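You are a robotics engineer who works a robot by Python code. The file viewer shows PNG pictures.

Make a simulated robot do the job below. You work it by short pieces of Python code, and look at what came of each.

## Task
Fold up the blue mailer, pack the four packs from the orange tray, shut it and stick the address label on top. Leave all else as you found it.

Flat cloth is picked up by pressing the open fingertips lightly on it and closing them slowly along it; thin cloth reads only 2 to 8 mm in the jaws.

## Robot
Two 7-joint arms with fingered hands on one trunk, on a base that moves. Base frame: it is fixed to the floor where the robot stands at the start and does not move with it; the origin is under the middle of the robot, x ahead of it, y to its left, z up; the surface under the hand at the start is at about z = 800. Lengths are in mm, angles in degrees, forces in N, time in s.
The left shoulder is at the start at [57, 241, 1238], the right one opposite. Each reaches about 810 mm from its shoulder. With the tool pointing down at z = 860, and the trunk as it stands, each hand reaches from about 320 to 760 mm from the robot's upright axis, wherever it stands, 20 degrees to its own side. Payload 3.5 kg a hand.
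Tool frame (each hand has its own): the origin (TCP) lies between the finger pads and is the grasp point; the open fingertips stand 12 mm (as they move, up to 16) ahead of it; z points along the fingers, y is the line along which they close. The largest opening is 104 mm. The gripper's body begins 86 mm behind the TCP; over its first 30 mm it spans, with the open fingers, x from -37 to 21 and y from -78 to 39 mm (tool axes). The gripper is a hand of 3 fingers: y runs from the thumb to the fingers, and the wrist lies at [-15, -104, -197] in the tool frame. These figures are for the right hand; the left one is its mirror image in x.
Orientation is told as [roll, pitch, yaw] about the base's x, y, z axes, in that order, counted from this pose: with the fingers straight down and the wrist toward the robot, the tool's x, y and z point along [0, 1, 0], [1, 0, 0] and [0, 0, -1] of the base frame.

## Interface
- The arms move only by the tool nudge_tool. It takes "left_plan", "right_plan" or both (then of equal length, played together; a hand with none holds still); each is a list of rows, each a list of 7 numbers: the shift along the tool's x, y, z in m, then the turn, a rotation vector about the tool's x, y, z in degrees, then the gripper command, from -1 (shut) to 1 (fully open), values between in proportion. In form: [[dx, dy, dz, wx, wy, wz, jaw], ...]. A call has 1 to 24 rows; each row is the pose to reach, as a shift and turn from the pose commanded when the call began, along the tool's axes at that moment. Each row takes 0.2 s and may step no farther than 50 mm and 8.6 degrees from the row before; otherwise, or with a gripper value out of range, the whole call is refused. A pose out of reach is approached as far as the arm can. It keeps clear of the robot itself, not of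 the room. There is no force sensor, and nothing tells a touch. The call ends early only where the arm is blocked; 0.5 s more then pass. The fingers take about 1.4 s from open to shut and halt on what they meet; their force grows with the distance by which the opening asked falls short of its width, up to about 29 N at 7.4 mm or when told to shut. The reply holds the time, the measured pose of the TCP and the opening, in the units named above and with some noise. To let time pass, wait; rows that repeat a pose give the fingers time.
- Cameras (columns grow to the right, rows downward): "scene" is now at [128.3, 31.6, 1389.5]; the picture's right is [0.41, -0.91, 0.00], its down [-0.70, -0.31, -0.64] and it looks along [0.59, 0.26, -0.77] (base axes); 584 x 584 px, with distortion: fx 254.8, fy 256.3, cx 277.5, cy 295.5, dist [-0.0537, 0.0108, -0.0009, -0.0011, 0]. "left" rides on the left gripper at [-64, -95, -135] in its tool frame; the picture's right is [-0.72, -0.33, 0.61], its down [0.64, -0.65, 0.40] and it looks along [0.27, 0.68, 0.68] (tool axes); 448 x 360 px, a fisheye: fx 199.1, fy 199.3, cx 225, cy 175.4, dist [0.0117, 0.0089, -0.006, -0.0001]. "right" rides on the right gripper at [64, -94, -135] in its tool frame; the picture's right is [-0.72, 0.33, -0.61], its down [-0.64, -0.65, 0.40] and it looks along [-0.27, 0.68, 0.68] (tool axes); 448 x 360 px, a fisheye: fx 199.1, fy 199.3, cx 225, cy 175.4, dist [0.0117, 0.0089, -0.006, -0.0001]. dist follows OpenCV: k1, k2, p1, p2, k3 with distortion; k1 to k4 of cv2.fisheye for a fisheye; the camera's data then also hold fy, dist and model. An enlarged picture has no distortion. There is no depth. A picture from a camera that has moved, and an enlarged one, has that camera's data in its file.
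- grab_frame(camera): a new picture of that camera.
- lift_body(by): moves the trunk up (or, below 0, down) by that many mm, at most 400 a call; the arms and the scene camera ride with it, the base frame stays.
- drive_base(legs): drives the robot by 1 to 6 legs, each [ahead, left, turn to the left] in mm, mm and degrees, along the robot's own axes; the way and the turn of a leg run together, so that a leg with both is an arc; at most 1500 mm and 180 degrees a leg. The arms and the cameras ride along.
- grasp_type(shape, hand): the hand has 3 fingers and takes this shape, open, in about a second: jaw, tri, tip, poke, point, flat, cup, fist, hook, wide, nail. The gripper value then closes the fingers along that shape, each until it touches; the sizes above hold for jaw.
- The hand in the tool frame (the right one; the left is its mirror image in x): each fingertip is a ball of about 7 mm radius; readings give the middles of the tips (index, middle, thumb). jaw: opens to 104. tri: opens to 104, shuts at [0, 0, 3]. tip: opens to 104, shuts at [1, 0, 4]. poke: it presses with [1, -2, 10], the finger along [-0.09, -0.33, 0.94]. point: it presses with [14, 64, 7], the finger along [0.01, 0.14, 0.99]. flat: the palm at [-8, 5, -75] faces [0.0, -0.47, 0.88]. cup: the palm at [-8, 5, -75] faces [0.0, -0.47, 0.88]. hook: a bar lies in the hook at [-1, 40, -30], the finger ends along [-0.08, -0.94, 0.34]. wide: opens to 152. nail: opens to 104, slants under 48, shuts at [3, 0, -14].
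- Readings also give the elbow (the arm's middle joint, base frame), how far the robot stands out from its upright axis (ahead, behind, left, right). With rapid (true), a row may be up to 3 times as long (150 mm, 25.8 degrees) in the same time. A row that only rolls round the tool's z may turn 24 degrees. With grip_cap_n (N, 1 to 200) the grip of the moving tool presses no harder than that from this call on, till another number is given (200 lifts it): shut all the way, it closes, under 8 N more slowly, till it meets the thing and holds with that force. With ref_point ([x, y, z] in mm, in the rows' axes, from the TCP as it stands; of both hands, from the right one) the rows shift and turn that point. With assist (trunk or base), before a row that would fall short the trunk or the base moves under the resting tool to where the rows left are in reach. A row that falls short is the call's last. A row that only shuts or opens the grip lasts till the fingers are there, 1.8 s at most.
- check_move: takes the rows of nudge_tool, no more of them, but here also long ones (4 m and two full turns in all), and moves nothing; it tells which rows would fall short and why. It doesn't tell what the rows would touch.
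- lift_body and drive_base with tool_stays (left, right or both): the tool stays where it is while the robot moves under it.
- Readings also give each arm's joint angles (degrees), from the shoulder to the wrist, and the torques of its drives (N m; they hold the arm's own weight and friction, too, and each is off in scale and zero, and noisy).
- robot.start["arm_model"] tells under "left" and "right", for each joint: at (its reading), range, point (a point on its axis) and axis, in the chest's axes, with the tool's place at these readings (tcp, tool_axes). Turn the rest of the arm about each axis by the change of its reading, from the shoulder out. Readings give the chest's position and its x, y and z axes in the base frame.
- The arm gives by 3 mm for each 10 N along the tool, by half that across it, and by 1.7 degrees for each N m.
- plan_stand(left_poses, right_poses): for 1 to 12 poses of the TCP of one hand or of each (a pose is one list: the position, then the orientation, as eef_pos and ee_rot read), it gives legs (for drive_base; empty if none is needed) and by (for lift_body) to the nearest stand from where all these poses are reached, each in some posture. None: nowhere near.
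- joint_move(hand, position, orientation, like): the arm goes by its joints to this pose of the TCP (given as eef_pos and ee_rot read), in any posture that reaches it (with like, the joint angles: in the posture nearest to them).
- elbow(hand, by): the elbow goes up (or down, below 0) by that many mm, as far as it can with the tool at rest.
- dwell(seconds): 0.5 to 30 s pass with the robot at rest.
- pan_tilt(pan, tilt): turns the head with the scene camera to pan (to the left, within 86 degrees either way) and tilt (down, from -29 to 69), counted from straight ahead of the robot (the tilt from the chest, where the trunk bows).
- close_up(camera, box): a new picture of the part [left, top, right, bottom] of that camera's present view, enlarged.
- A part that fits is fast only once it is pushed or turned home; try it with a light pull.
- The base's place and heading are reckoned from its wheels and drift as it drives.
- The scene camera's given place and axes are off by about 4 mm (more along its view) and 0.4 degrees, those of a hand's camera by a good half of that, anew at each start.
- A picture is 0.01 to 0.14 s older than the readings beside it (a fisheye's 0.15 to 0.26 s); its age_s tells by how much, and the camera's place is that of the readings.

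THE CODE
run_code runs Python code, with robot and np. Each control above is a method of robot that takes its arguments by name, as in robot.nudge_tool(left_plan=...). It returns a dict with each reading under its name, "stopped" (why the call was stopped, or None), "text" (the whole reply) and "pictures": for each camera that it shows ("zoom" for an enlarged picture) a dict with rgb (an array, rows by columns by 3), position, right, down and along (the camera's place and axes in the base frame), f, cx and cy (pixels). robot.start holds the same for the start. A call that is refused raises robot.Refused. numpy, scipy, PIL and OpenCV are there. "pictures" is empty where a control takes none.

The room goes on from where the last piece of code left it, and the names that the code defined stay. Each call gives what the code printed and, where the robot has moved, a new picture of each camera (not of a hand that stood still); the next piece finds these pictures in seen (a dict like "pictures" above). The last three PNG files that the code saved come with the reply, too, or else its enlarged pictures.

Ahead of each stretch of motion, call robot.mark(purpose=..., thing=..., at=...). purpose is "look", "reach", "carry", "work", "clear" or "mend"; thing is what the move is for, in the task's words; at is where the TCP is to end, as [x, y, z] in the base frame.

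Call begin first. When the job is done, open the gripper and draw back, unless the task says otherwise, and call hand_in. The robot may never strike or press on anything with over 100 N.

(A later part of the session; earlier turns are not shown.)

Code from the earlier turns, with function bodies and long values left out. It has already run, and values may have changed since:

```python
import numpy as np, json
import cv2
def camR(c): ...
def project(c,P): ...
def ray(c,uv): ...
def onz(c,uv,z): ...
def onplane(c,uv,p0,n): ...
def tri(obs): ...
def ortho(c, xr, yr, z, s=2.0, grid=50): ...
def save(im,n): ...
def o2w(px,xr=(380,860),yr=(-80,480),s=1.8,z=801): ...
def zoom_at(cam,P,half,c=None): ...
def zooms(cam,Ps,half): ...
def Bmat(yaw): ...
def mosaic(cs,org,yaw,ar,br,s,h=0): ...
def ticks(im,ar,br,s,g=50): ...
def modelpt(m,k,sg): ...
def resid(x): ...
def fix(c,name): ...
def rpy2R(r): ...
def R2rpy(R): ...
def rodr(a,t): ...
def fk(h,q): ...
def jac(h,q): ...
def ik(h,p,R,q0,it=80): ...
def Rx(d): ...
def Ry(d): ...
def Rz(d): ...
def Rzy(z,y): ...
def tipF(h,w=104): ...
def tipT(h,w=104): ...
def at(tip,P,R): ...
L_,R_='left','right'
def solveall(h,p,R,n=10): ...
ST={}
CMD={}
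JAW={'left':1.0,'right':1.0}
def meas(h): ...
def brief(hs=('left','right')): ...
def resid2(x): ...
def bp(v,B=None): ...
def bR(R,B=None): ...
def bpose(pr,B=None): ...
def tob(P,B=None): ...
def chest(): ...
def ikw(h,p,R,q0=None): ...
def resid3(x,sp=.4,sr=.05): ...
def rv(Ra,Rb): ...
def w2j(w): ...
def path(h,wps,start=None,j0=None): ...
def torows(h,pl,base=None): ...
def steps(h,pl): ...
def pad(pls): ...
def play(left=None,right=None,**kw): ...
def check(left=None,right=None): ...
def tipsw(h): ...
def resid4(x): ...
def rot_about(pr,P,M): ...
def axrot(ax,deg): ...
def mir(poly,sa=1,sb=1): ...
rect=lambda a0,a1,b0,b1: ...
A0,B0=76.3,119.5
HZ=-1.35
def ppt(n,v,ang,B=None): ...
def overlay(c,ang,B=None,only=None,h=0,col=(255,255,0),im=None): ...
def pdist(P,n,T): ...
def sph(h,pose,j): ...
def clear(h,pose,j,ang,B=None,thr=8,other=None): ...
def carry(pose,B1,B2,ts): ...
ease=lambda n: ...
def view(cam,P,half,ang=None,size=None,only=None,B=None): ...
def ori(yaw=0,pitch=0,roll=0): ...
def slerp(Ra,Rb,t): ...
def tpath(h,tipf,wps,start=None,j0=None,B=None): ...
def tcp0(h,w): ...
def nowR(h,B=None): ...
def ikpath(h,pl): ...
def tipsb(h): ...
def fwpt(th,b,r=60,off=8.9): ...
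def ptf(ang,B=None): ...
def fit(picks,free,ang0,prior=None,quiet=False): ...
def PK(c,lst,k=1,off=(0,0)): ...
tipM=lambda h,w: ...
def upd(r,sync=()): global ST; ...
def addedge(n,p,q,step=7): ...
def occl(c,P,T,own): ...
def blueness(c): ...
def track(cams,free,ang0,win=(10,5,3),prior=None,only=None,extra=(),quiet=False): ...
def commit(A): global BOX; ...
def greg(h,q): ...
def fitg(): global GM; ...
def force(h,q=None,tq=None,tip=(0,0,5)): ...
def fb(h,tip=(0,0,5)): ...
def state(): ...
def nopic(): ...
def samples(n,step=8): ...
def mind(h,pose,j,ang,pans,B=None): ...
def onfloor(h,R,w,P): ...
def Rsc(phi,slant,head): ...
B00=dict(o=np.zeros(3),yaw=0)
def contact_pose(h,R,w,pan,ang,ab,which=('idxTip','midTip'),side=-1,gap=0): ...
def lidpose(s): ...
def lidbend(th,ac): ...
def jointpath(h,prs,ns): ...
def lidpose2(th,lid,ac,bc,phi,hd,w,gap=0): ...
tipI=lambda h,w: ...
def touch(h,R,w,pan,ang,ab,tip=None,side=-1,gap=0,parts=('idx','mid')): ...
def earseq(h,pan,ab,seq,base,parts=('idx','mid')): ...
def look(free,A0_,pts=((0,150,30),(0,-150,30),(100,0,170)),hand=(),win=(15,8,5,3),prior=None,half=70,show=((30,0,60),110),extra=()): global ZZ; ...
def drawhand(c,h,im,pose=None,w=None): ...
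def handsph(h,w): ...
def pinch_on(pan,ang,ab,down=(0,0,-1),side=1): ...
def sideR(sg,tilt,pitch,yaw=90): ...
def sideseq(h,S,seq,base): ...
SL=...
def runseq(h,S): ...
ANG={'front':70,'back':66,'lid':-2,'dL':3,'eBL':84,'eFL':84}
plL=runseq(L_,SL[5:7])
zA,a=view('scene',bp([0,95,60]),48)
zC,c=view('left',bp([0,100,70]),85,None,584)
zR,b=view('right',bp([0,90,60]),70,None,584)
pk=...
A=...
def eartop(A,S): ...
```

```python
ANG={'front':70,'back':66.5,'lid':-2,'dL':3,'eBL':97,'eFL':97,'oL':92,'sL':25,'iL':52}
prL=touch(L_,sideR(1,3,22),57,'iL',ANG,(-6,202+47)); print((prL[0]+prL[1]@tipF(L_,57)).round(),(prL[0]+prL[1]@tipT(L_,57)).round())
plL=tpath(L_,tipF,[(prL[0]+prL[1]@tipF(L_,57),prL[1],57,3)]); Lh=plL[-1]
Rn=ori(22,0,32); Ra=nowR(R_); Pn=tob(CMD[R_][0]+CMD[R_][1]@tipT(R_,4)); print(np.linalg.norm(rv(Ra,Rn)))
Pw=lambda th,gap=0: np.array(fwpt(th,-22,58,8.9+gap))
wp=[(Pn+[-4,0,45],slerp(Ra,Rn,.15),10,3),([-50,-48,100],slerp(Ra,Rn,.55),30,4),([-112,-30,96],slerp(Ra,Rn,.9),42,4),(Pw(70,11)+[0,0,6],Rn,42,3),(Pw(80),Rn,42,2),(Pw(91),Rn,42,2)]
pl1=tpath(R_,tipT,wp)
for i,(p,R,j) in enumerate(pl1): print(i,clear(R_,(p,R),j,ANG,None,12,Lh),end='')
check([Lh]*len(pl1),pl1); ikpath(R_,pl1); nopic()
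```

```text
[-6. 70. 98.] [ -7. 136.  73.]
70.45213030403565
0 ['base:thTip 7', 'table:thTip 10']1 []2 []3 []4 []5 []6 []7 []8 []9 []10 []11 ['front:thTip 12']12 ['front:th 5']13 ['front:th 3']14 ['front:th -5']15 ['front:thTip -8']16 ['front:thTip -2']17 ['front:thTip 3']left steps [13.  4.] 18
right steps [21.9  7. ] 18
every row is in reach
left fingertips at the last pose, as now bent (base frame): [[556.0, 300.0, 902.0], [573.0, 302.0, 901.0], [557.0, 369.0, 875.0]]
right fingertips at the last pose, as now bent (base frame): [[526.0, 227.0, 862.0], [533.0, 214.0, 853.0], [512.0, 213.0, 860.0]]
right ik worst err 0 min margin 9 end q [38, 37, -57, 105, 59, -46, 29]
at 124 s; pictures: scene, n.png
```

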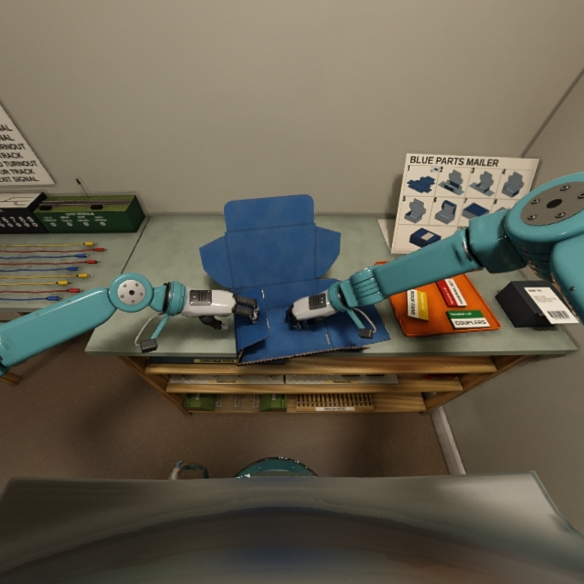

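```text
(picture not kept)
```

```python
play(plL,None); state()
zA,a=view('scene',bp([0,95,60]),48); zR,b=view('right',bp([0,90,60]),70,None,584)
only=['oL','sL','iL','eFL','eBL','front']
save(np.hstack([overlay(zA,ANG,None,only),cv2.resize(overlay(zR,ANG,None,only),(584,584))]),'a.png')
```

```text
left tcp [ -8.8 101.6  90.6] err [-0.9 -2.2  2.7] w 60.2 F [ 3.1 -1.1 -6.7] tips [[-17, 65, 101], [1, 67, 101], [-7, 135, 74]] q [50, 46, -66, 100, 104, -38, -60]
right tcp [  6.6 -55.5  13.8] err [ 2.2 -0.1 11.9] w 6.7 F [  1.2   1.6 -22.6] tips [[3, -45, 10], [19, -49, 13], [5, -65, 11]] q [97, 20, -144, 85, 38, 12, 32]
t 125.4 None
at 125 s; pictures: scene, right, left, a.png
```

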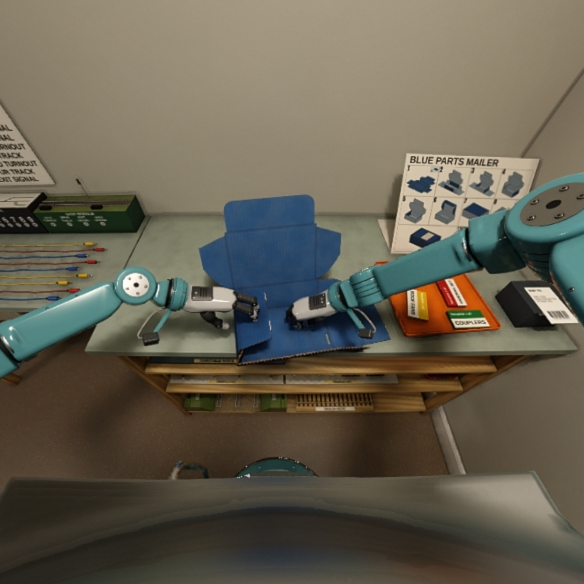

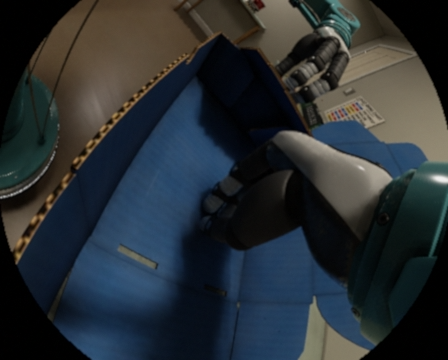

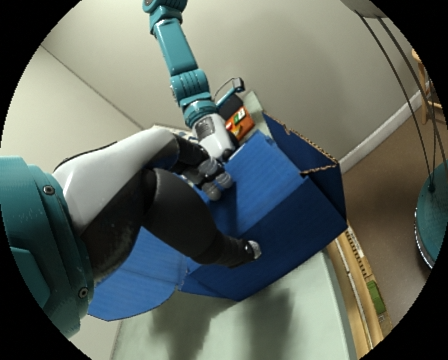

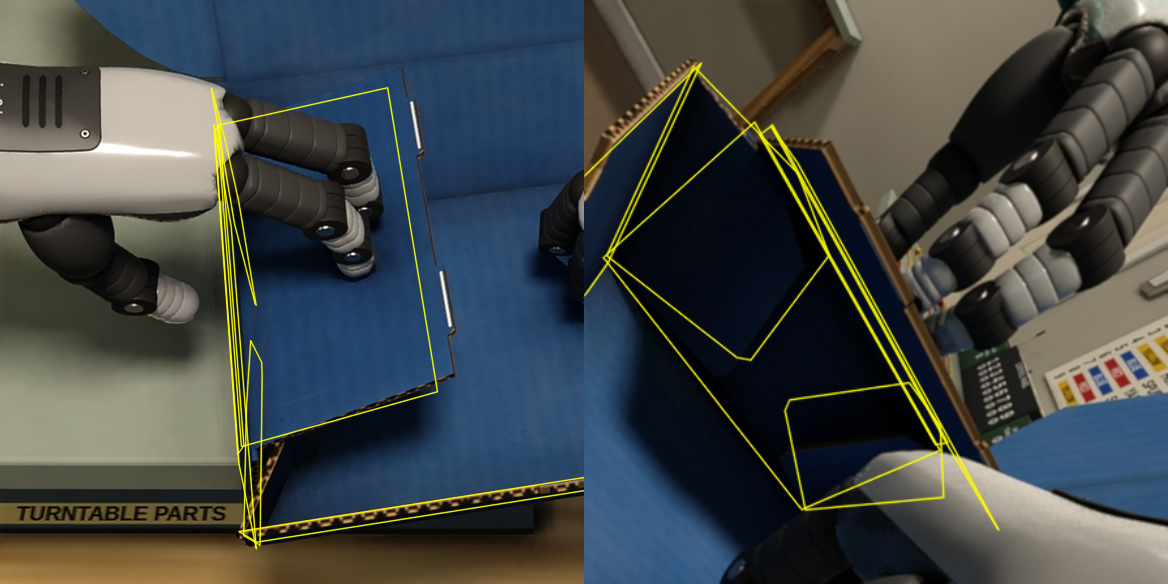

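```python
robot.mark(purpose="work",thing="front wall of the blue mailer",at=pl1[-1][0].tolist())
play(None,pl1); state()
ANG={**ANG,'oL':98,'sL':12,'iL':58,'eFL':112,'eBL':114,'front':89}
A=look(['da','db','dyaw','front','back'],ANG,pts=((0,100,30),(0,-150,30),(120,0,170)),hand=[('right',(-30,90,50),80)],show=((0,30,50),80))
```

```text
left tcp [ -7.2 101.5  89.4] err [ 0.7 -2.2  1.5] w 58.3 F [-0.4 -1.  -3.5] tips [[-14, 69, 99], [3, 67, 99], [-6, 135, 73]] q [50, 46, -66, 99, 104, -38, -60]
right tcp [-55.9 -12.7  59.1] err [ 1.4 -0.4  0.6] w 43.8 F [ 2.5  1.2 -1.1] tips [[-33, 5, 59], [-28, -8, 50], [-84, -22, 57]] q [80, 41, -113, 106, 48, -17, 69]
t 129.5 None
{'da': '12.2±0.3', 'db': '0.3±0.3', 'dyaw': '4.3±0.1', 'front': '77.2±0.3', 'back': '68.8±0.2'} [(34, 0.43), (36, 0.33), (98, 0.28), (42, 1.4)]
at 130 s; pictures: scene, right, a.png
```

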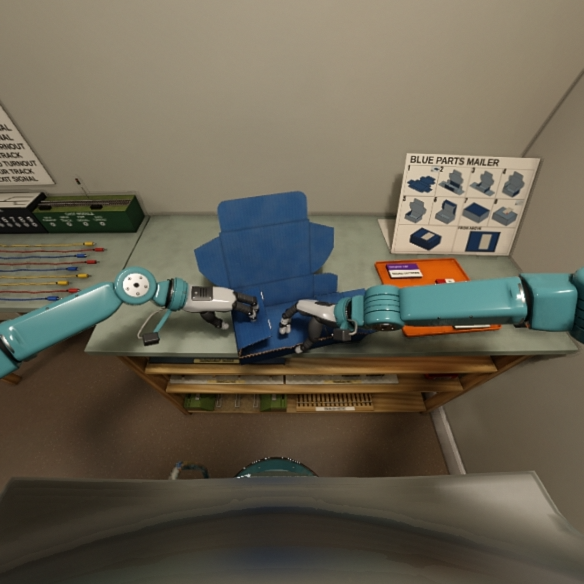

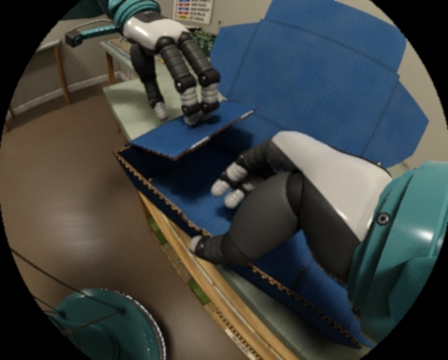

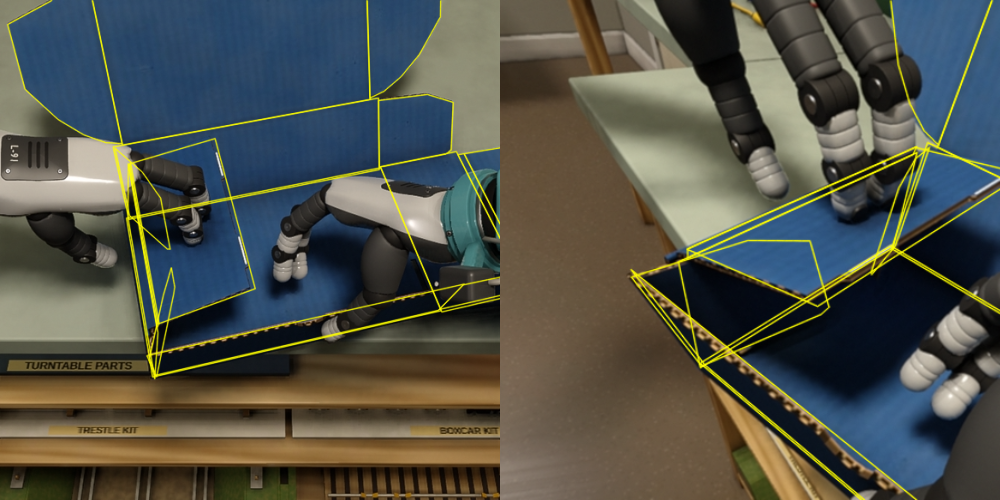

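```python
ANG=commit(A)
p,R=CMD[L_]; plL=path(L_,[(p+[0,0,-5.5],R,None,2)])
play(plL,None); print(fb(L_,(0,35,5)))
Pn=tob(CMD[R_][0]+CMD[R_][1]@tipT(R_,42)); print(Pn)
plR=tpath(R_,tipT,[([-83.5,Pn[1]+4,56.5],None,42,4)])
play(None,plR); state()
A=look(['da','db','dyaw','front','back'],{**ANG,'front':88},pts=((0,100,30),(0,-150,30),(120,0,170)),hand=[('right',(-30,90,50),80)],show=((0,30,50),80))
```

```text
BOX [588.5 235.9 802.7] 9.64 edge a -74.8
[ 0.1  0.3 -6.9]
[-97.81793417 -14.96747974  56.79649274]
left tcp [ -9.1 102.7  85.9] err [ 3.2 -2.   3.5] w 58.8 F [-1.7 -1.2 -7.7] tips [[-19, 68, 96], [-1, 69, 96], [-5, 136, 69]] q [49, 46, -65, 99, 105, -38, -62]
right tcp [-54.6  -5.7  58.7] err [ 1.4 -2.4  0.5] w 44.1 F [ 4.9  2.1 -1.7] tips [[-30, 10, 59], [-26, -3, 50], [-85, -14, 56]] q [83, 38, -116, 103, 51, -14, 69]
t 131.7 None
{'da': '4.7±0.3', 'db': '-0.6±0.3', 'dyaw': '2.2±0.1', 'front': '85.1±0.3', 'back': '69.0±0.2'} [(37, 0.36), (38, 0.3), (99, 0.29), (34, 0.48)]
at 132 s; pictures: scene, right, a.png
```

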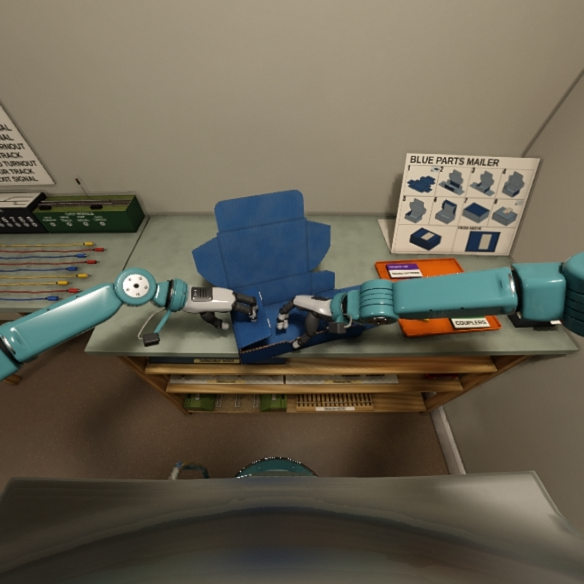

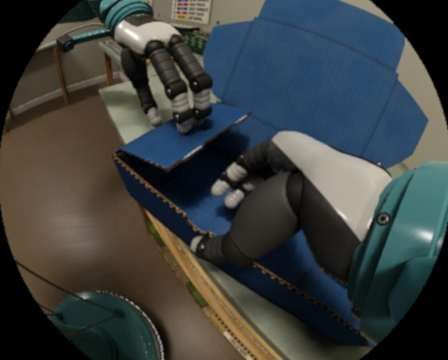

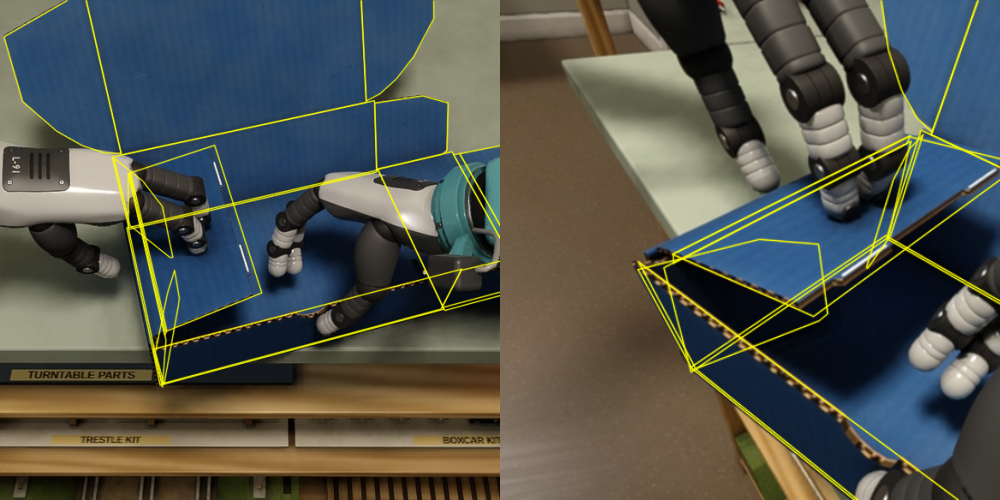

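```python
ANG=commit(A); ANG={**ANG,'front':79,'tuck':-2,'oL':93,'sL':35,'iL':45}
Rk=ori(0,0,58)
TK=[]
for back,lid,tk,gap,n in ((69,-2,-2,12,2),(72,6,0,0,3),(80,11,1,0,2),(89,15,2,0,3)):
    A={**ANG,'back':back,'lid':lid,'tuck':tk}; TK.append((touch(R_,Rk,56,'tuck',A,(324,-76),gap=gap),56,n,A))
    print((TK[-1][0][0]+Rk@tipF(R_,56)).round(),clear(R_,bpose(TK[-1][0]),w2j(56),A,None,12,(*meas(L_),JAW[L_])),clear(L_,meas(L_),JAW[L_],A,None,12))
Ra=nowR(R_); Pn=tob(CMD[R_][0]+CMD[R_][1]@tipF(R_,42)); P0=TK[0][0][0]+Rk@tipF(R_,56)
wp=[(Pn+[-20,-3,4],Ra,46,2),(Pn+[-12,-30,65],slerp(Ra,Rk,.2),50,3),([90,-140,215],slerp(Ra,Rk,.7),56,6),(P0+[2,-62,22],Rk,56,4),(P0,Rk,56,3)]
pl1=tpath(R_,tipF,wp)
for i,(p,R,j) in enumerate(pl1): print(i,clear(R_,(p,R),j,ANG,None,14,(*meas(L_),JAW[L_])),end='')
pl2=tpath(R_,tipF,[(pr[0]+pr[1]@tipF(R_,w),pr[1],w,n) for pr,w,n,A in TK[1:]],start=pl1[-1][:2],j0=pl1[-1][2])
check(None,pl1+pl2); ikpath(R_,pl1+pl2); nopic()
```

```text
BOX [593.2 236.1 802.7] 11.87 edge a -79.6
[193. -76. 217.] [] ['oL:thTip 12', 'iL:idxTip 3']
[145. -76. 237.] ['tuck:idxTip 0'] ['oL:thTip 12', 'iL:idxTip 3']
[ 95. -76. 245.] ['lid:midTip 11', 'tuck:midTip 0'] ['oL:thTip 12', 'iL:idxTip 3']
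[ 45. -76. 244.] ['lid:midTip 11', 'tuck:midTip -0'] ['oL:thTip 12', 'iL:idxTip 3']
0 ['front:th 5']1 ['front:th 13']2 []3 []4 []5 []6 []7 []8 []9 []10 []11 []12 []13 []14 []15 []16 ['tuck:idxTip 12']17 ['tuck:idx 12']right steps [39.3  2.5] 26
every row is in reach
right fingertips at the last pose, as now bent (base frame): [[646.0, 174.0, 1054.0], [648.0, 165.0, 1040.0], [590.0, 157.0, 1049.0]]
right ik worst err 0 min margin 22 end q [43, 36, -30, 100, 85, -57, 34]
at 132 s; pictures: scene, n.png
```

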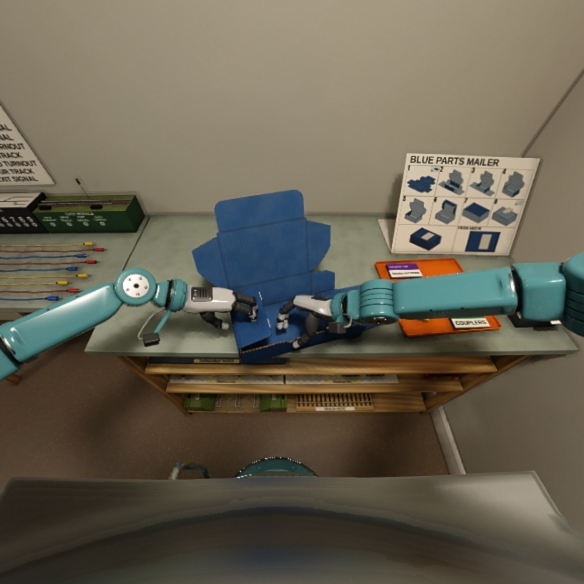

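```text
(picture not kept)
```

```python
wp=[(Pn+[-20,-3,4],Ra,46,2),(Pn+[-12,-30,65],slerp(Ra,Rk,.2),50,3),([90,-145,228],slerp(Ra,Rk,.7),56,6),(P0+[4,-64,32],Rk,56,4),(P0,Rk,56,3)]+[(pr[0]+pr[1]@tipF(R_,w),pr[1],w,n) for pr,w,n,A in TK[1:]]
plR=tpath(R_,tipF,wp)
p,R=CMD[L_]; plL=[(p,R,JAW[L_])]*6+path(L_,[(p+[0,0,4],R,None,2)])
robot.mark(purpose="work",thing="back wall of the blue mailer",at=plR[-1][0].tolist())
play(plL,plR); state()
A=look(['da','db','dyaw','front','back','lid','tuck'],{**ANG,'back':87,'lid':15,'tuck':2},pts=((0,100,30),(0,-150,30),(50,0,190)),hand=[('left',(0,120,60),100)],show=((0,40,80),90),win=(20,10,5,3))
```

```text
left tcp [-11.7 104.6  86.2] err [ 1.3 -1.3 -0.2] w 58.1 F [ 1.1  0.  -2.4] tips [[-22, 72, 95], [-6, 70, 96], [-7, 137, 69]] q [50, 46, -67, 99, 105, -38, -61]
right tcp [ 10.8 -79.1 248.8] err [ 0.8 -1.5  1. ] w 55.2 F [-2.  -1.5 -0.6] tips [[45, -73, 252], [46, -81, 237], [-25, -77, 247]] q [110, 47, -128, 100, 16, 14, 142]
t 138.5 None
{'da': '-12.1±0.3', 'db': '-5.2±0.2', 'dyaw': '-5.4±0.1', 'front': '84.0±0.3', 'back': '90.5±0.3', 'lid': '5.1±0.4', 'tuck': '1.7±0.6'} [(43, 0.57), (103, 0.36), (74, 0.14), (16, 1.27)]
at 138 s; pictures: scene, right, a.png
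```

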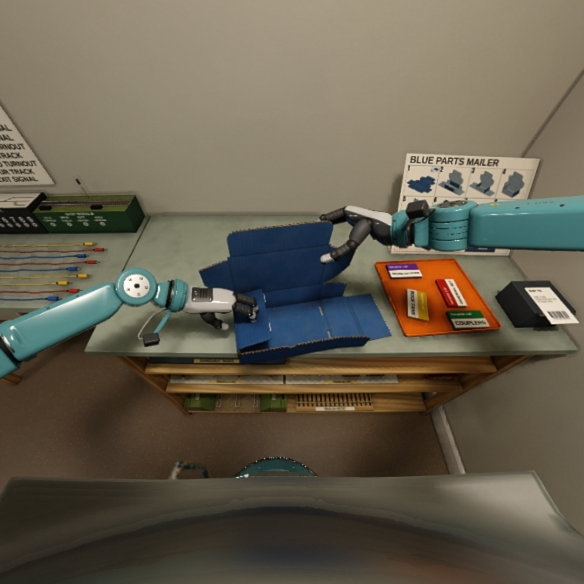

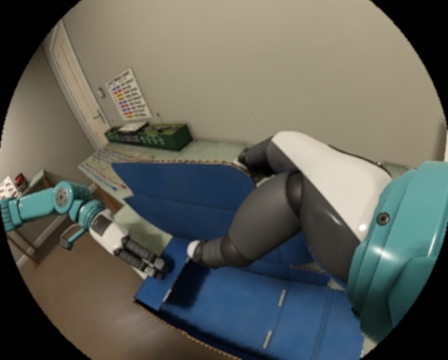

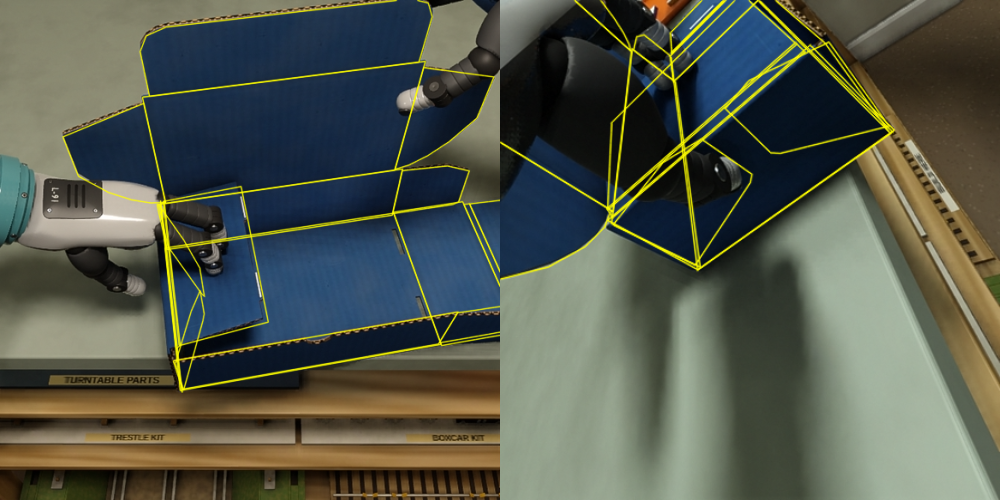

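```python
ANG=commit(A)
A=track(ZZ+[view('scene',bp([0,90,70]),45)[0]],['oL','sL','iL'],ANG,only=['oL','iL'],prior={'oL':4,'sL':10,'iL':10})
print([tob(t).round() for t in tipsw(L_)])
def rollpose(h,S,ph,s,ht,ac=0,th=90.5,squeeze=0):
    sg=1 if S=='L' else -1; c1=min(90,ph*.55); A={'o'+S:th,'s'+S:c1,'i'+S:ph-c1}; M,t=ptf(A,B00)['i'+S]
    F=M@np.array([ac,sg*(202+s),-2.7-7])+t; Tt=np.array([ac,sg*(B0+1.35+7.5-(th-90)*np.pi/180*ht),ht])
    d=F-Tt; w=np.linalg.norm(d)-14.5; pit=np.degrees(np.arctan2(d[2],abs(d[1]))); R=sideR(sg,0,pit)
    return (F+Tt)/2-R[:,2]*2.7-R[:,0]*(2.5 if h==L_ else -2.5)*.5,R,w-squeeze,F,pit
RS=[rollpose(L_,'L',ph,s,ht,-3) for ph,s,ht in ((92,47,60),(108,48,55),(124,49,51),(138,50,48),(150,50,45))]
for p,R,w,F,pit in RS: print(F.round(),round(w),round(pit),clear(L_,bpose((p,R)),w2j(w),{**ANG,'oL':90,'sL':90,'iL':90},None,10,(*meas(R_),JAW[R_])))
nopic()
```

```text
BOX [582.4 228.6 802.7] 6.48 edge a -69.4
{'oL': '90.5±0.4', 'sL': '37.4±7.4', 'iL': '42.0±7.6'} [(12, 0.55), (1, 0.64), (1, 0.69), (12, 0.8), (19, 0.17)]
[array([-18.,  76.,  95.]), array([-0., 75., 96.]), array([ -8., 143.,  69.])]
[-3. 67. 85.] 52 22 ['oL:thTip 0', 'sL:th 8', 'iL:thTip 7']
[-3. 65. 71.] 50 14 ['oL:thTip 0', 'sL:th 8', 'iL:thTip 7']
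[-3. 68. 56.] 46 5 ['oL:thTip 0', 'sL:th 6', 'iL:thTip 7']
[-3. 73. 44.] 40 -4 ['eFL:idxTip 9', 'eBL:midTip 7', 'oL:thTip 0', 'sL:th 4', 'iL:thTip 6']
[-3. 81. 36.] 33 -10 ['eFL:idxTip 2', 'eBL:midTip 0', 'oL:th 0', 'sL:th 1', 'iL:th 6']
at 138 s; pictures: n.png
```

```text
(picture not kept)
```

```python
ANG={**A,'eFL':91,'eBL':91}
plL=tpath(L_,tcp0,[(p,R,w,n) for (p,R,w,F,pit),n in zip(RS,(2,2,2,2,2))])
ws=[54,54,50,50,46,46,43,39.5,36,32.5]; plL=[(p,R,w2j(w)) for (p,R,j),w in zip(plL,ws)]
robot.mark(purpose="work",thing="left side wall of the blue mailer",at=bp([0,116,30]).tolist())
r=play(plL,None); state(); print([l for l in r['text'].split('\n') if ':' not in l or 'click' in l.lower() or 'sound' in l.lower() or 'hear' in l.lower()])
A=look(['da','db','dyaw','front','back','lid','oL','iL'],{**ANG,'sL':82,'iL':66},pts=((0,100,30),(0,-150,30),(50,0,190)),hand=[('left',(0,120,50),90),('right',(0,90,40),40)],show=((0,90,50),50),prior={'oL':5})
```

```text
left tcp [ -2.5 102.3  43.8] err [ 1.7 -1.6  0.5] w 34.9 F [ 0.2 -0.2 -3.7] tips [[-8, 80, 38], [8, 78, 36], [-3, 123, 46]] q [68, 32, -85, 92, 76, -56, -22]
right tcp [ 29.9 -71.3 248.7] err [ 1.1 -1.2  0.9] w 55.2 F [-1.5 -2.8 -0.6] tips [[63, -62, 252], [65, -70, 237], [-6, -72, 247]] q [110, 47, -128, 100, 16, 15, 142]
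t 141.0 None
[]
{'da': '-3.8±0.2', 'db': '-4.6±0.2', 'dyaw': '-2.7±0.1', 'front': '85.5±0.2', 'back': '91.0±0.3', 'lid': '2.2±0.3', 'oL': '89.6±1.1', 'iL': '66.9±1.4'} [(26, 0.29), (97, 0.31), (73, 0.16), (20, 1.07), (29, 0.32)]
at 141 s; pictures: scene, left, a.png
```

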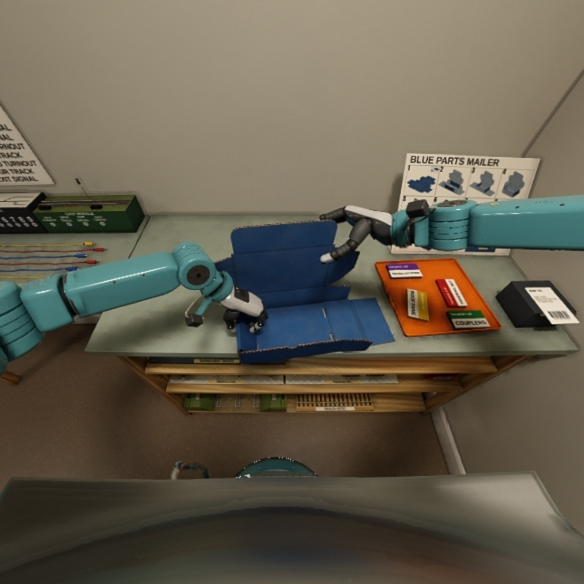

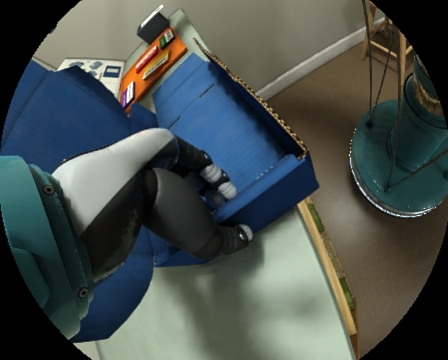

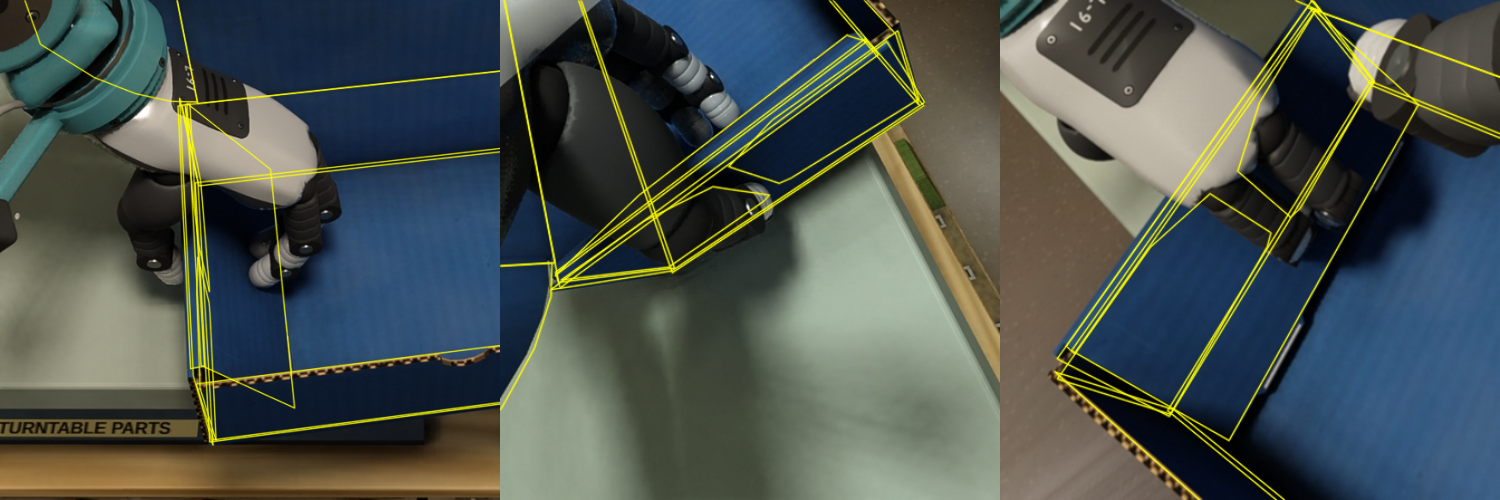

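```python
ANG=commit(A)
RS=[rollpose(L_,'L',ph,s,ht,0,squeeze=q) for ph,s,ht,q in ((163,50,38,0),(173,50,31,0),(180,50,27,1))]
for p,R,w,F,pit in RS: print(p.round(1),F.round(),round(w),round(pit))
plL=tpath(L_,tcp0,[(p,R,w,n) for (p,R,w,F,pit),n in zip(RS,(2,2,2))])
plL+=[(*plL[-1][:2],-1.0)]
def sounds(r): print('TEXT:',[l for l in r['text'].split('\n') if l.split(':')[0].replace('left_','').replace('right_','') not in ('t','eef_pos','ee_rot','grip_width','shape','fingertips','joint angles','joint torques','elbow','trunk travel left (down, up)','robot x, y, heading','stands out','chest position','chest axes','head pan, tilt')])
r=play(plL,None); sounds(r); state()
p,R=CMD[L_]
r=play(path(L_,[(p+[0,0,-6],R,-1.0,3)]),None); sounds(r); state()
A=look(['da','db','dyaw','front','back','lid'],{**ANG,'sL':90,'iL':90,'oL':90},pts=((0,100,30),(0,-150,30),(50,0,190)),hand=[('right',(0,100,30),35)],show=((0,100,40),42))
save(np.hstack([view('scene',bp([0,100,40]),42)[1],view('right',bp([0,100,30]),35,None,584)[1]]),'b.png')
```

```text
BOX [579.1 223.6 802.7] 3.73 edge a -66.5
[ -1.2 108.6  36.3] [ 0. 90. 29.] 24 -13
[ -1.2 112.9  31.2] [ 0. 99. 26.] 15 -9
[ -1.2 116.2  28.6] [  0. 105.  25.] 8 -5
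TEXT: ["left joints allow a turn about the tool's z of: [130.0, -130.0]"]
left tcp [-1.000e-01  1.096e+02  3.690e+01] err [ 1.2 -6.5  8.3] w 25.0 F [  4.    4.9 -16.4] tips [[-6, 92, 32], [11, 91, 32], [-1, 122, 37]] q [65, 34, -82, 90, 82, -51, -34]
right tcp [ 35.7 -65.1 248. ] err [-0.1 -1.2  0.2] w 55.3 F [-1.6 -2.7 -0.4] tips [[69, -54, 251], [70, -62, 236], [0, -68, 246]] q [110, 47, -128, 100, 16, 15, 142]
t 143.1 None
TEXT: ["left joints allow a turn about the tool's z of: [100.0, -130.0]"]
left tcp [  0.3 110.4  36.3] err [ 1.5 -5.7 13.7] w 23.8 F [  3.6   2.  -27. ] tips [[-6, 94, 32], [11, 92, 33], [0, 123, 36]] q [65, 34, -82, 89, 82, -51, -34]
right tcp [ 35.1 -63.6 249.1] err [-0.7  0.2  1.3] w 55.3 F [-1.3 -2.3 -0.5] tips [[68, -53, 251], [70, -61, 238], [-1, -66, 247]] q [110, 47, -128, 100, 16, 15, 142]
t 144.0 None
{'da': '0.7±0.2', 'db': '-4.3±0.2', 'dyaw': '-1.2±0.1', 'front': '84.8±0.2', 'back': '91.2±0.3', 'lid': '2.3±0.3'} [(23, 0.42), (99, 0.33), (78, 0.24), (17, 0.7)]
at 147 s; pictures: scene, left, a.png, b.png
```

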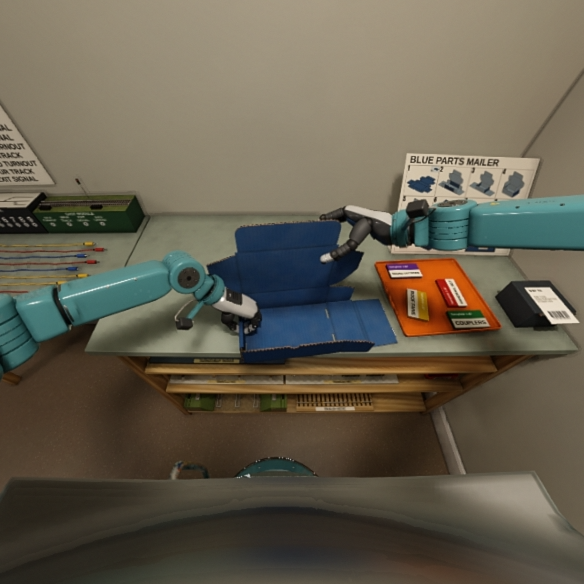

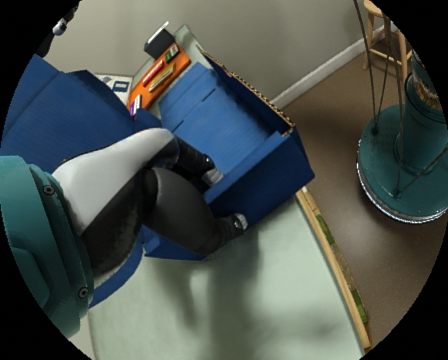

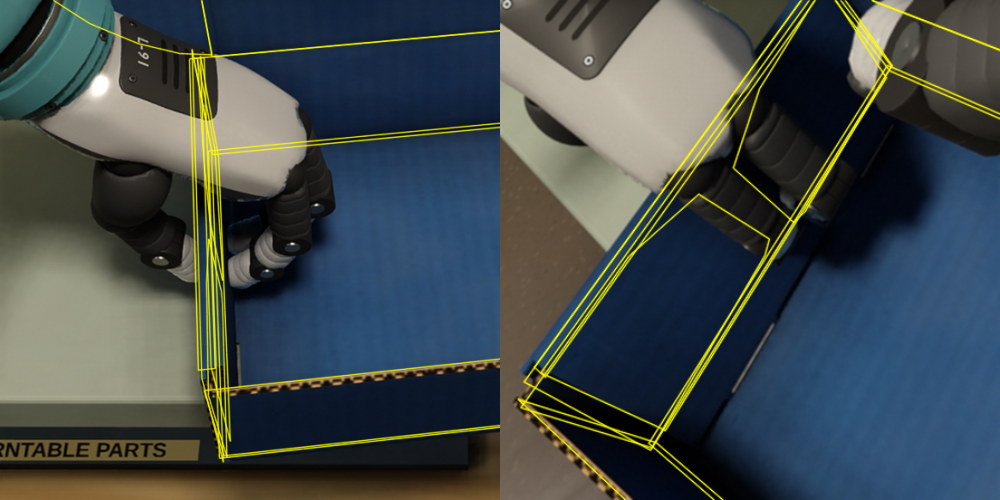

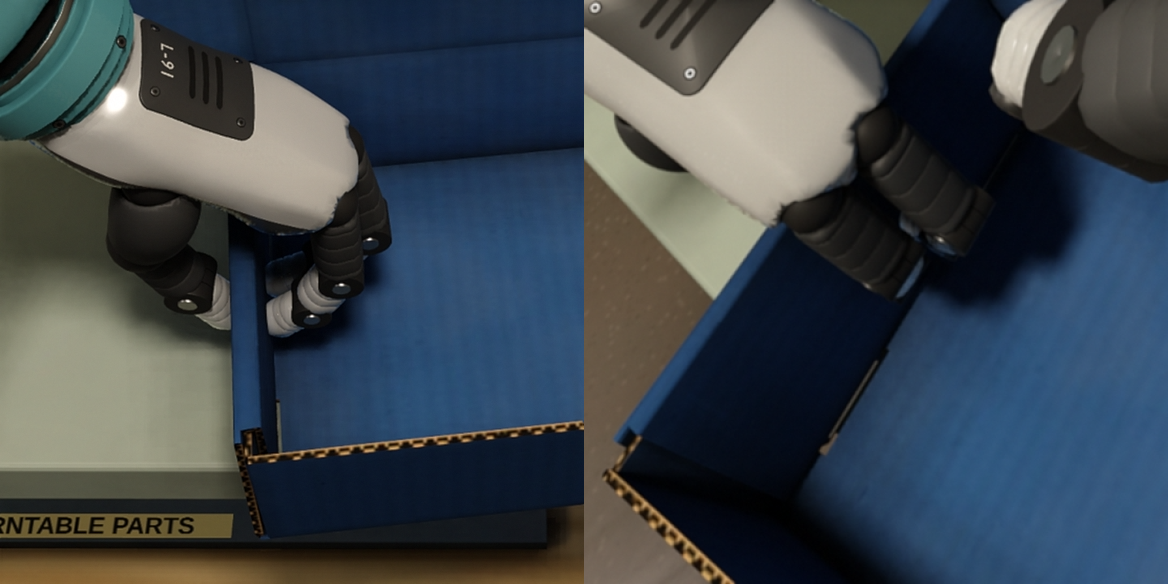

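```python
ANG=commit(A); print(ST['left_fingertips'],[tob(t).round(1) for t in tipsw(L_)])
p,R=CMD[L_]; pm=meas(L_)[0]
r=play(path(L_,[(pm+bR(np.eye(3))@[0,3,3],R,-1.0,3)])+[],None); sounds(r); state(); print(ST['left_fingertips'])
save(np.hstack([view('scene',bp([0,100,40]),42)[1],view('right',bp([0,100,30]),35,None,584)[1]]),'b.png')
```

```text
BOX [580.1 219.4 802.7] 2.52 edge a -67.8
[[-5.9, 16.7, 2.9], [10.9, 18.3, 1.6], [-0.6, -12.7, 0.9]] [array([-8.4, 98.1, 32.1]), array([ 8.4, 96.7, 33.4]), array([ -3.7, 127.4,  36.3])]
TEXT: ["left joints allow a turn about the tool's z of: [130.0, -190.0]"]
left tcp [ -1.4 118.4  38.7] err [ 1.5  0.7 -0.6] w 13.8 F [ 0.3  0.5 -0.2] tips [[-4, 107, 35], [10, 107, 36], [-1, 125, 40]] q [65, 34, -82, 90, 82, -53, -33]
right tcp [ 38.4 -59.4 249.9] err [ 2.1 -0.6  2.1] w 55.3 F [-1.3 -2.4 -0.8] tips [[72, -48, 252], [73, -56, 238], [2, -63, 248]] q [110, 47, -128, 100, 16, 15, 142]
t 148.4 None
[[-3.2, 11.8, 2.2], [10.8, 12.2, 1.7], [0.6, -6.3, -0.6]]
at 148 s; pictures: scene, left, b.png
```

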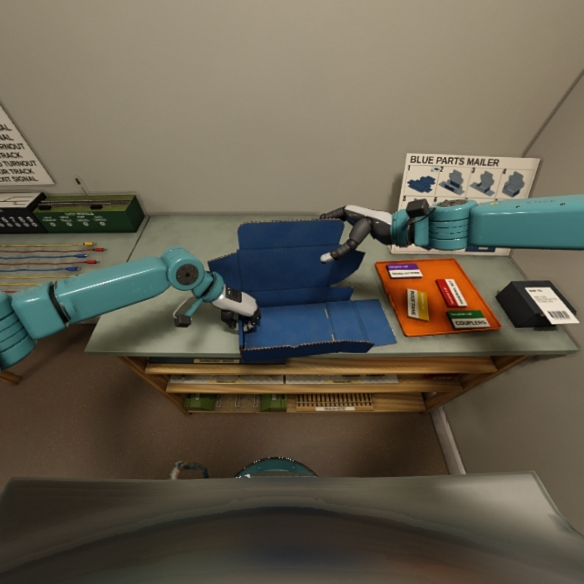

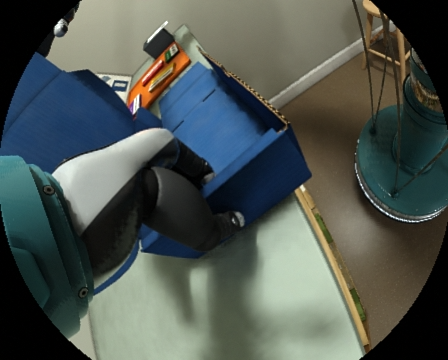

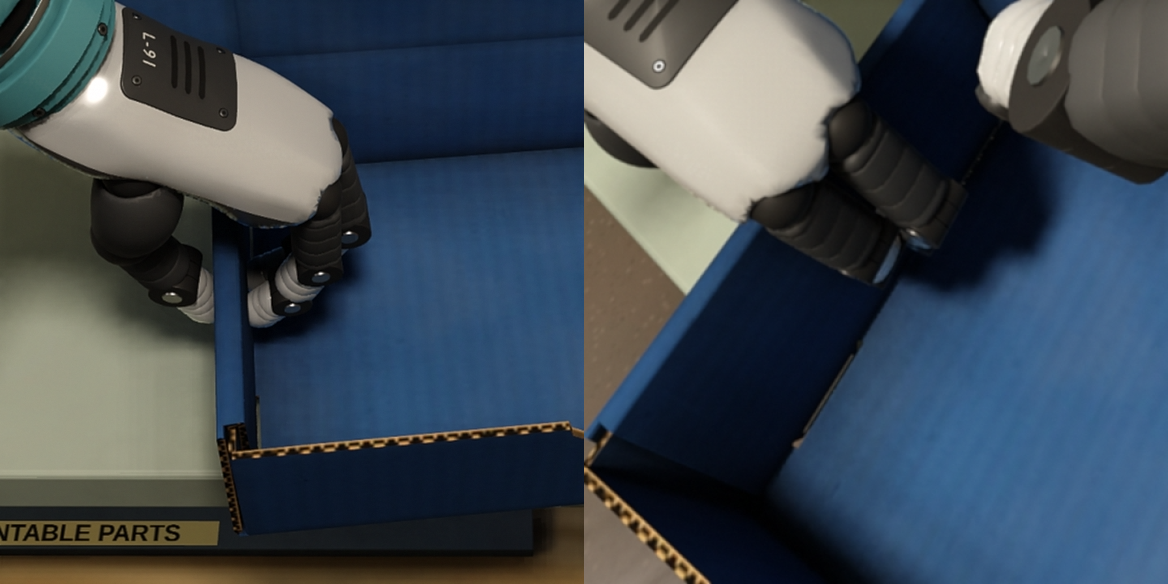

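```python
print(r['text']); print([k for k in r.keys()])
A=track([view('scene',bp(p),70)[0] for p in ((0,100,30),(0,-150,30),(50,0,190))],['da','db','dyaw','front','back','lid'],{**ANG,'sL':90,'iL':90,'oL':90}); ANG=commit(A)
z1,a=view('scene',bp([-25,110,10]),22); z2,b=view('right',bp([-40,112,5]),16,None,584); z3,c=view('right',bp([40,112,5]),16,None,584)
def marks(z,im,pts,k=1):
    im=np.clip(255*(im/255.)**0.6,0,255).astype(np.uint8)
    for P in pts:
        u,v=project(z,bp(P))*k; cv2.circle(im,(int(u),int(v)),2,(255,0,0),-1)
    return im
pts=[(sa*a_,b_,0) for sa in(1,-1) for a_ in(25,56) for b_ in(111.8,116.2)]+[(-76.3,119.5,0)]
save(np.hstack([marks(z1,a,pts),marks(z2,b,pts,584/448),marks(z3,c,pts,584/448)]),'b.png')
```

```text
t: 148.4
left_eef_pos: [573.5, 337.6, 841.4]
left_ee_rot: [-0.1, 5.3, -86.5]
left_grip_width: 13.8
left_shape: jaw
left_fingertips: [[-3.2, 11.8, 2.2], [10.8, 12.2, 1.7], [0.6, -6.3, -0.6]]
left_joint angles: [65.4, 34.0, -82.3, 90.1, 81.7, -52.7, -33.1]
left_joint torques: [11.68, 1.73, 6.1, 1.88, 0.27, 0.23, 0.05]
left_elbow: [424.8, 646.7, 1105.4]
right_eef_pos: [621.1, 161.7, 1052.6]
right_ee_rot: [58.0, 0.1, 11.7]
right_grip_width: 55.3
right_shape: jaw
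right_fingertips: [[4.9, 34.6, 4.4], [-10.8, 34.8, 4.4], [-0.4, -36.0, 3.0]]
right_joint angles: [110.0, 47.1, -128.1, 99.7, 15.7, 14.7, 142.2]
right_joint torques: [13.22, -1.38, 4.38, -1.32, 0.23, 0.31, -0.05]
right_elbow: [356.7, -181.4, 1274.0]
left joints allow a turn about the tool's z of: [130.0, -190.0]
trunk travel left (down, up): [-334.0, 420.0]
robot x, y, heading: [111.1, 284.0, -4.1]
stands out: [591.0, 240.0, 454.0, 523.0]
chest position: [148.6, 279.0, 1239.1]
chest axes: [[0.9926, -0.0665, -0.102], [0.0668, 0.9978, 0.0], [0.1018, -0.0068, 0.9948]]
head pan, tilt: [0.0, 52.1]
['stopped', 'text', 't', 'left_eef_pos', 'left_ee_rot', 'left_grip_width', 'left_shape', 'left_fingertips', 'left_joint angles', 'left_joint torques', 'left_elbow', 'right_eef_pos', 'right_ee_rot', 'right_grip_width', 'right_shape', 'right_fingertips', 'right_joint angles', 'right_joint torques', 'right_elbow', "left joints allow a turn about the tool's z of", 'trunk travel left (down, up)', 'robot x, y, heading', 'stands out', 'chest position', 'chest axes', 'head pan, tilt', 'pictures']
{'da': '4.7±0.7', 'db': '-1.1±0.3', 'dyaw': '-1.3±0.1', 'front': '82.3±0.5', 'back': '93.0±0.4', 'lid': '-0.9±0.4'} [(23, 0.48), (96, 0.62), (62, 0.5)]
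BOX [584.9 218.5 802.7] 1.25 edge a -72.6
at 148 s; pictures: b.png
```

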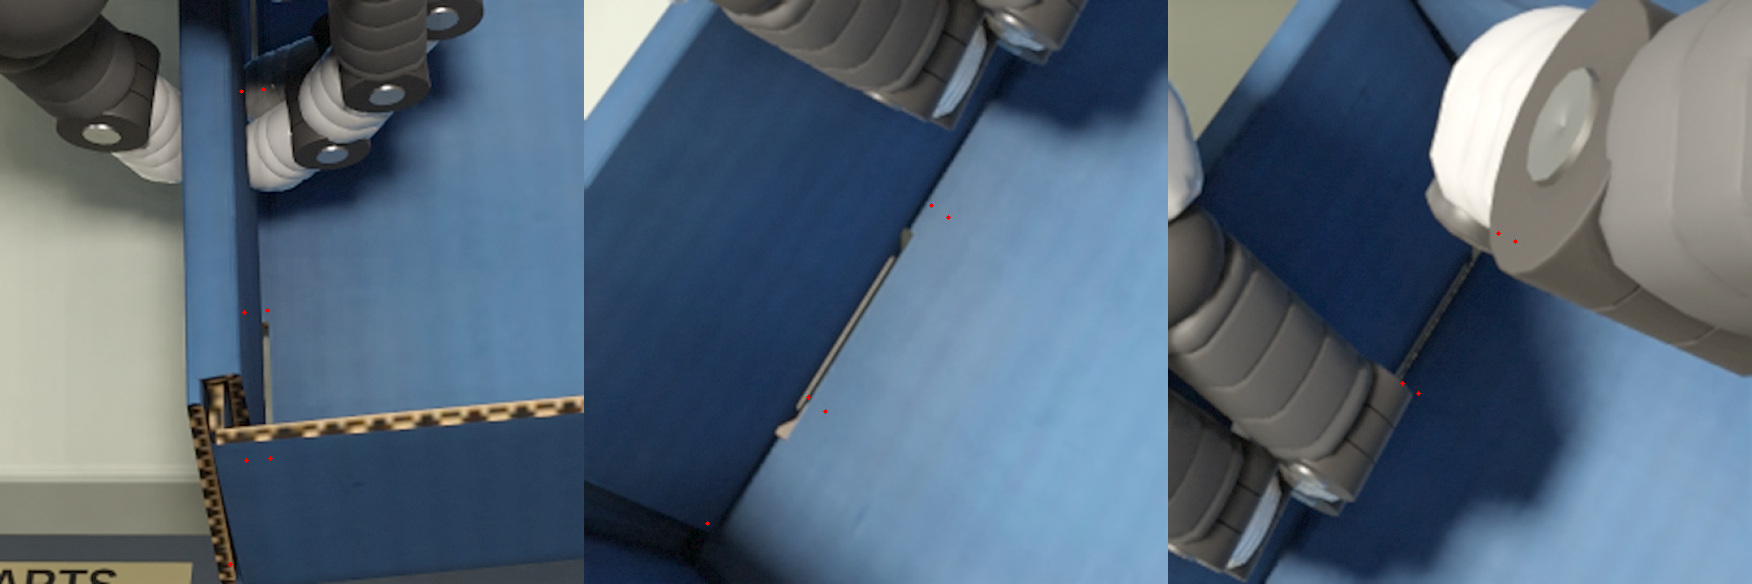

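```python
p,R=CMD[L_]
r=play(path(L_,[(p+[0,0,-12],R,-1.0,3)]),None); sounds(r); state()
r=play(path(L_,[(p+[0,0,-3.5],R,-1.0,2)])+[(p+[0,0,-3.5],R,w2j(20)),(p+[0,0,-3.5],R,w2j(34))],None); sounds(r); state()
A=track([view('scene',bp(p),70)[0] for p in ((0,100,30),(0,-150,30),(50,0,190))],['da','db','dyaw','front','back','lid'],{**ANG,'sL':90,'iL':90,'oL':90}); ANG=commit(A)
z1,a=view('scene',bp([-15,110,20]),30); z2,b=view('right',bp([-20,112,15]),26,None,584)
save(np.hstack([marks(z1,a,pts),marks(z2,b,pts,584/448)]),'b.png')
```

```text
TEXT: ["left joints allow a turn about the tool's z of: [110.0, -130.0]"]
left tcp [ -9.7 117.9  31.2] err [ 0.5 -0.7  3.9] w 13.8 F [ 1.6 -3.2 -9.7] tips [[-13, 108, 30], [2, 106, 28], [-10, 127, 32]] q [65, 34, -82, 89, 82, -52, -34]
right tcp [ 34.6 -57.3 249.9] err [ 1.7 -0.3  2.1] w 55.3 F [-1.1 -1.9 -0.6] tips [[68, -45, 253], [69, -53, 238], [-1, -62, 248]] q [110, 47, -128, 100, 16, 15, 142]
t 149.4 None
TEXT: ["left joints allow a turn about the tool's z of: [130.0, -190.0]"]
left tcp [ -9.4 117.7  36.1] err [ 0.8 -0.9  0.3] w 34.6 F [ 0.4 -0.8 -1.6] tips [[-14, 93, 30], [3, 95, 30], [-10, 144, 35]] q [65, 34, -82, 90, 81, -53, -33]
right tcp [ 35.1 -57.7 249.7] err [ 2.2 -0.6  1.9] w 55.3 F [-1.  -2.6 -0.4] tips [[68, -45, 253], [70, -53, 238], [-1, -62, 248]] q [110, 47, -128, 100, 16, 15, 142]
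t 151.5 None
{'da': '-4.7±0.5', 'db': '-0.8±0.2', 'dyaw': '0.8±0.1', 'front': '84.7±0.4', 'back': '91.1±0.3', 'lid': '1.5±0.4'} [(25, 0.38), (98, 0.4), (78, 0.18)]
BOX [580.2 217.5 802.7] 2.03 edge a -68.0
at 151 s; pictures: scene, left, b.png
```

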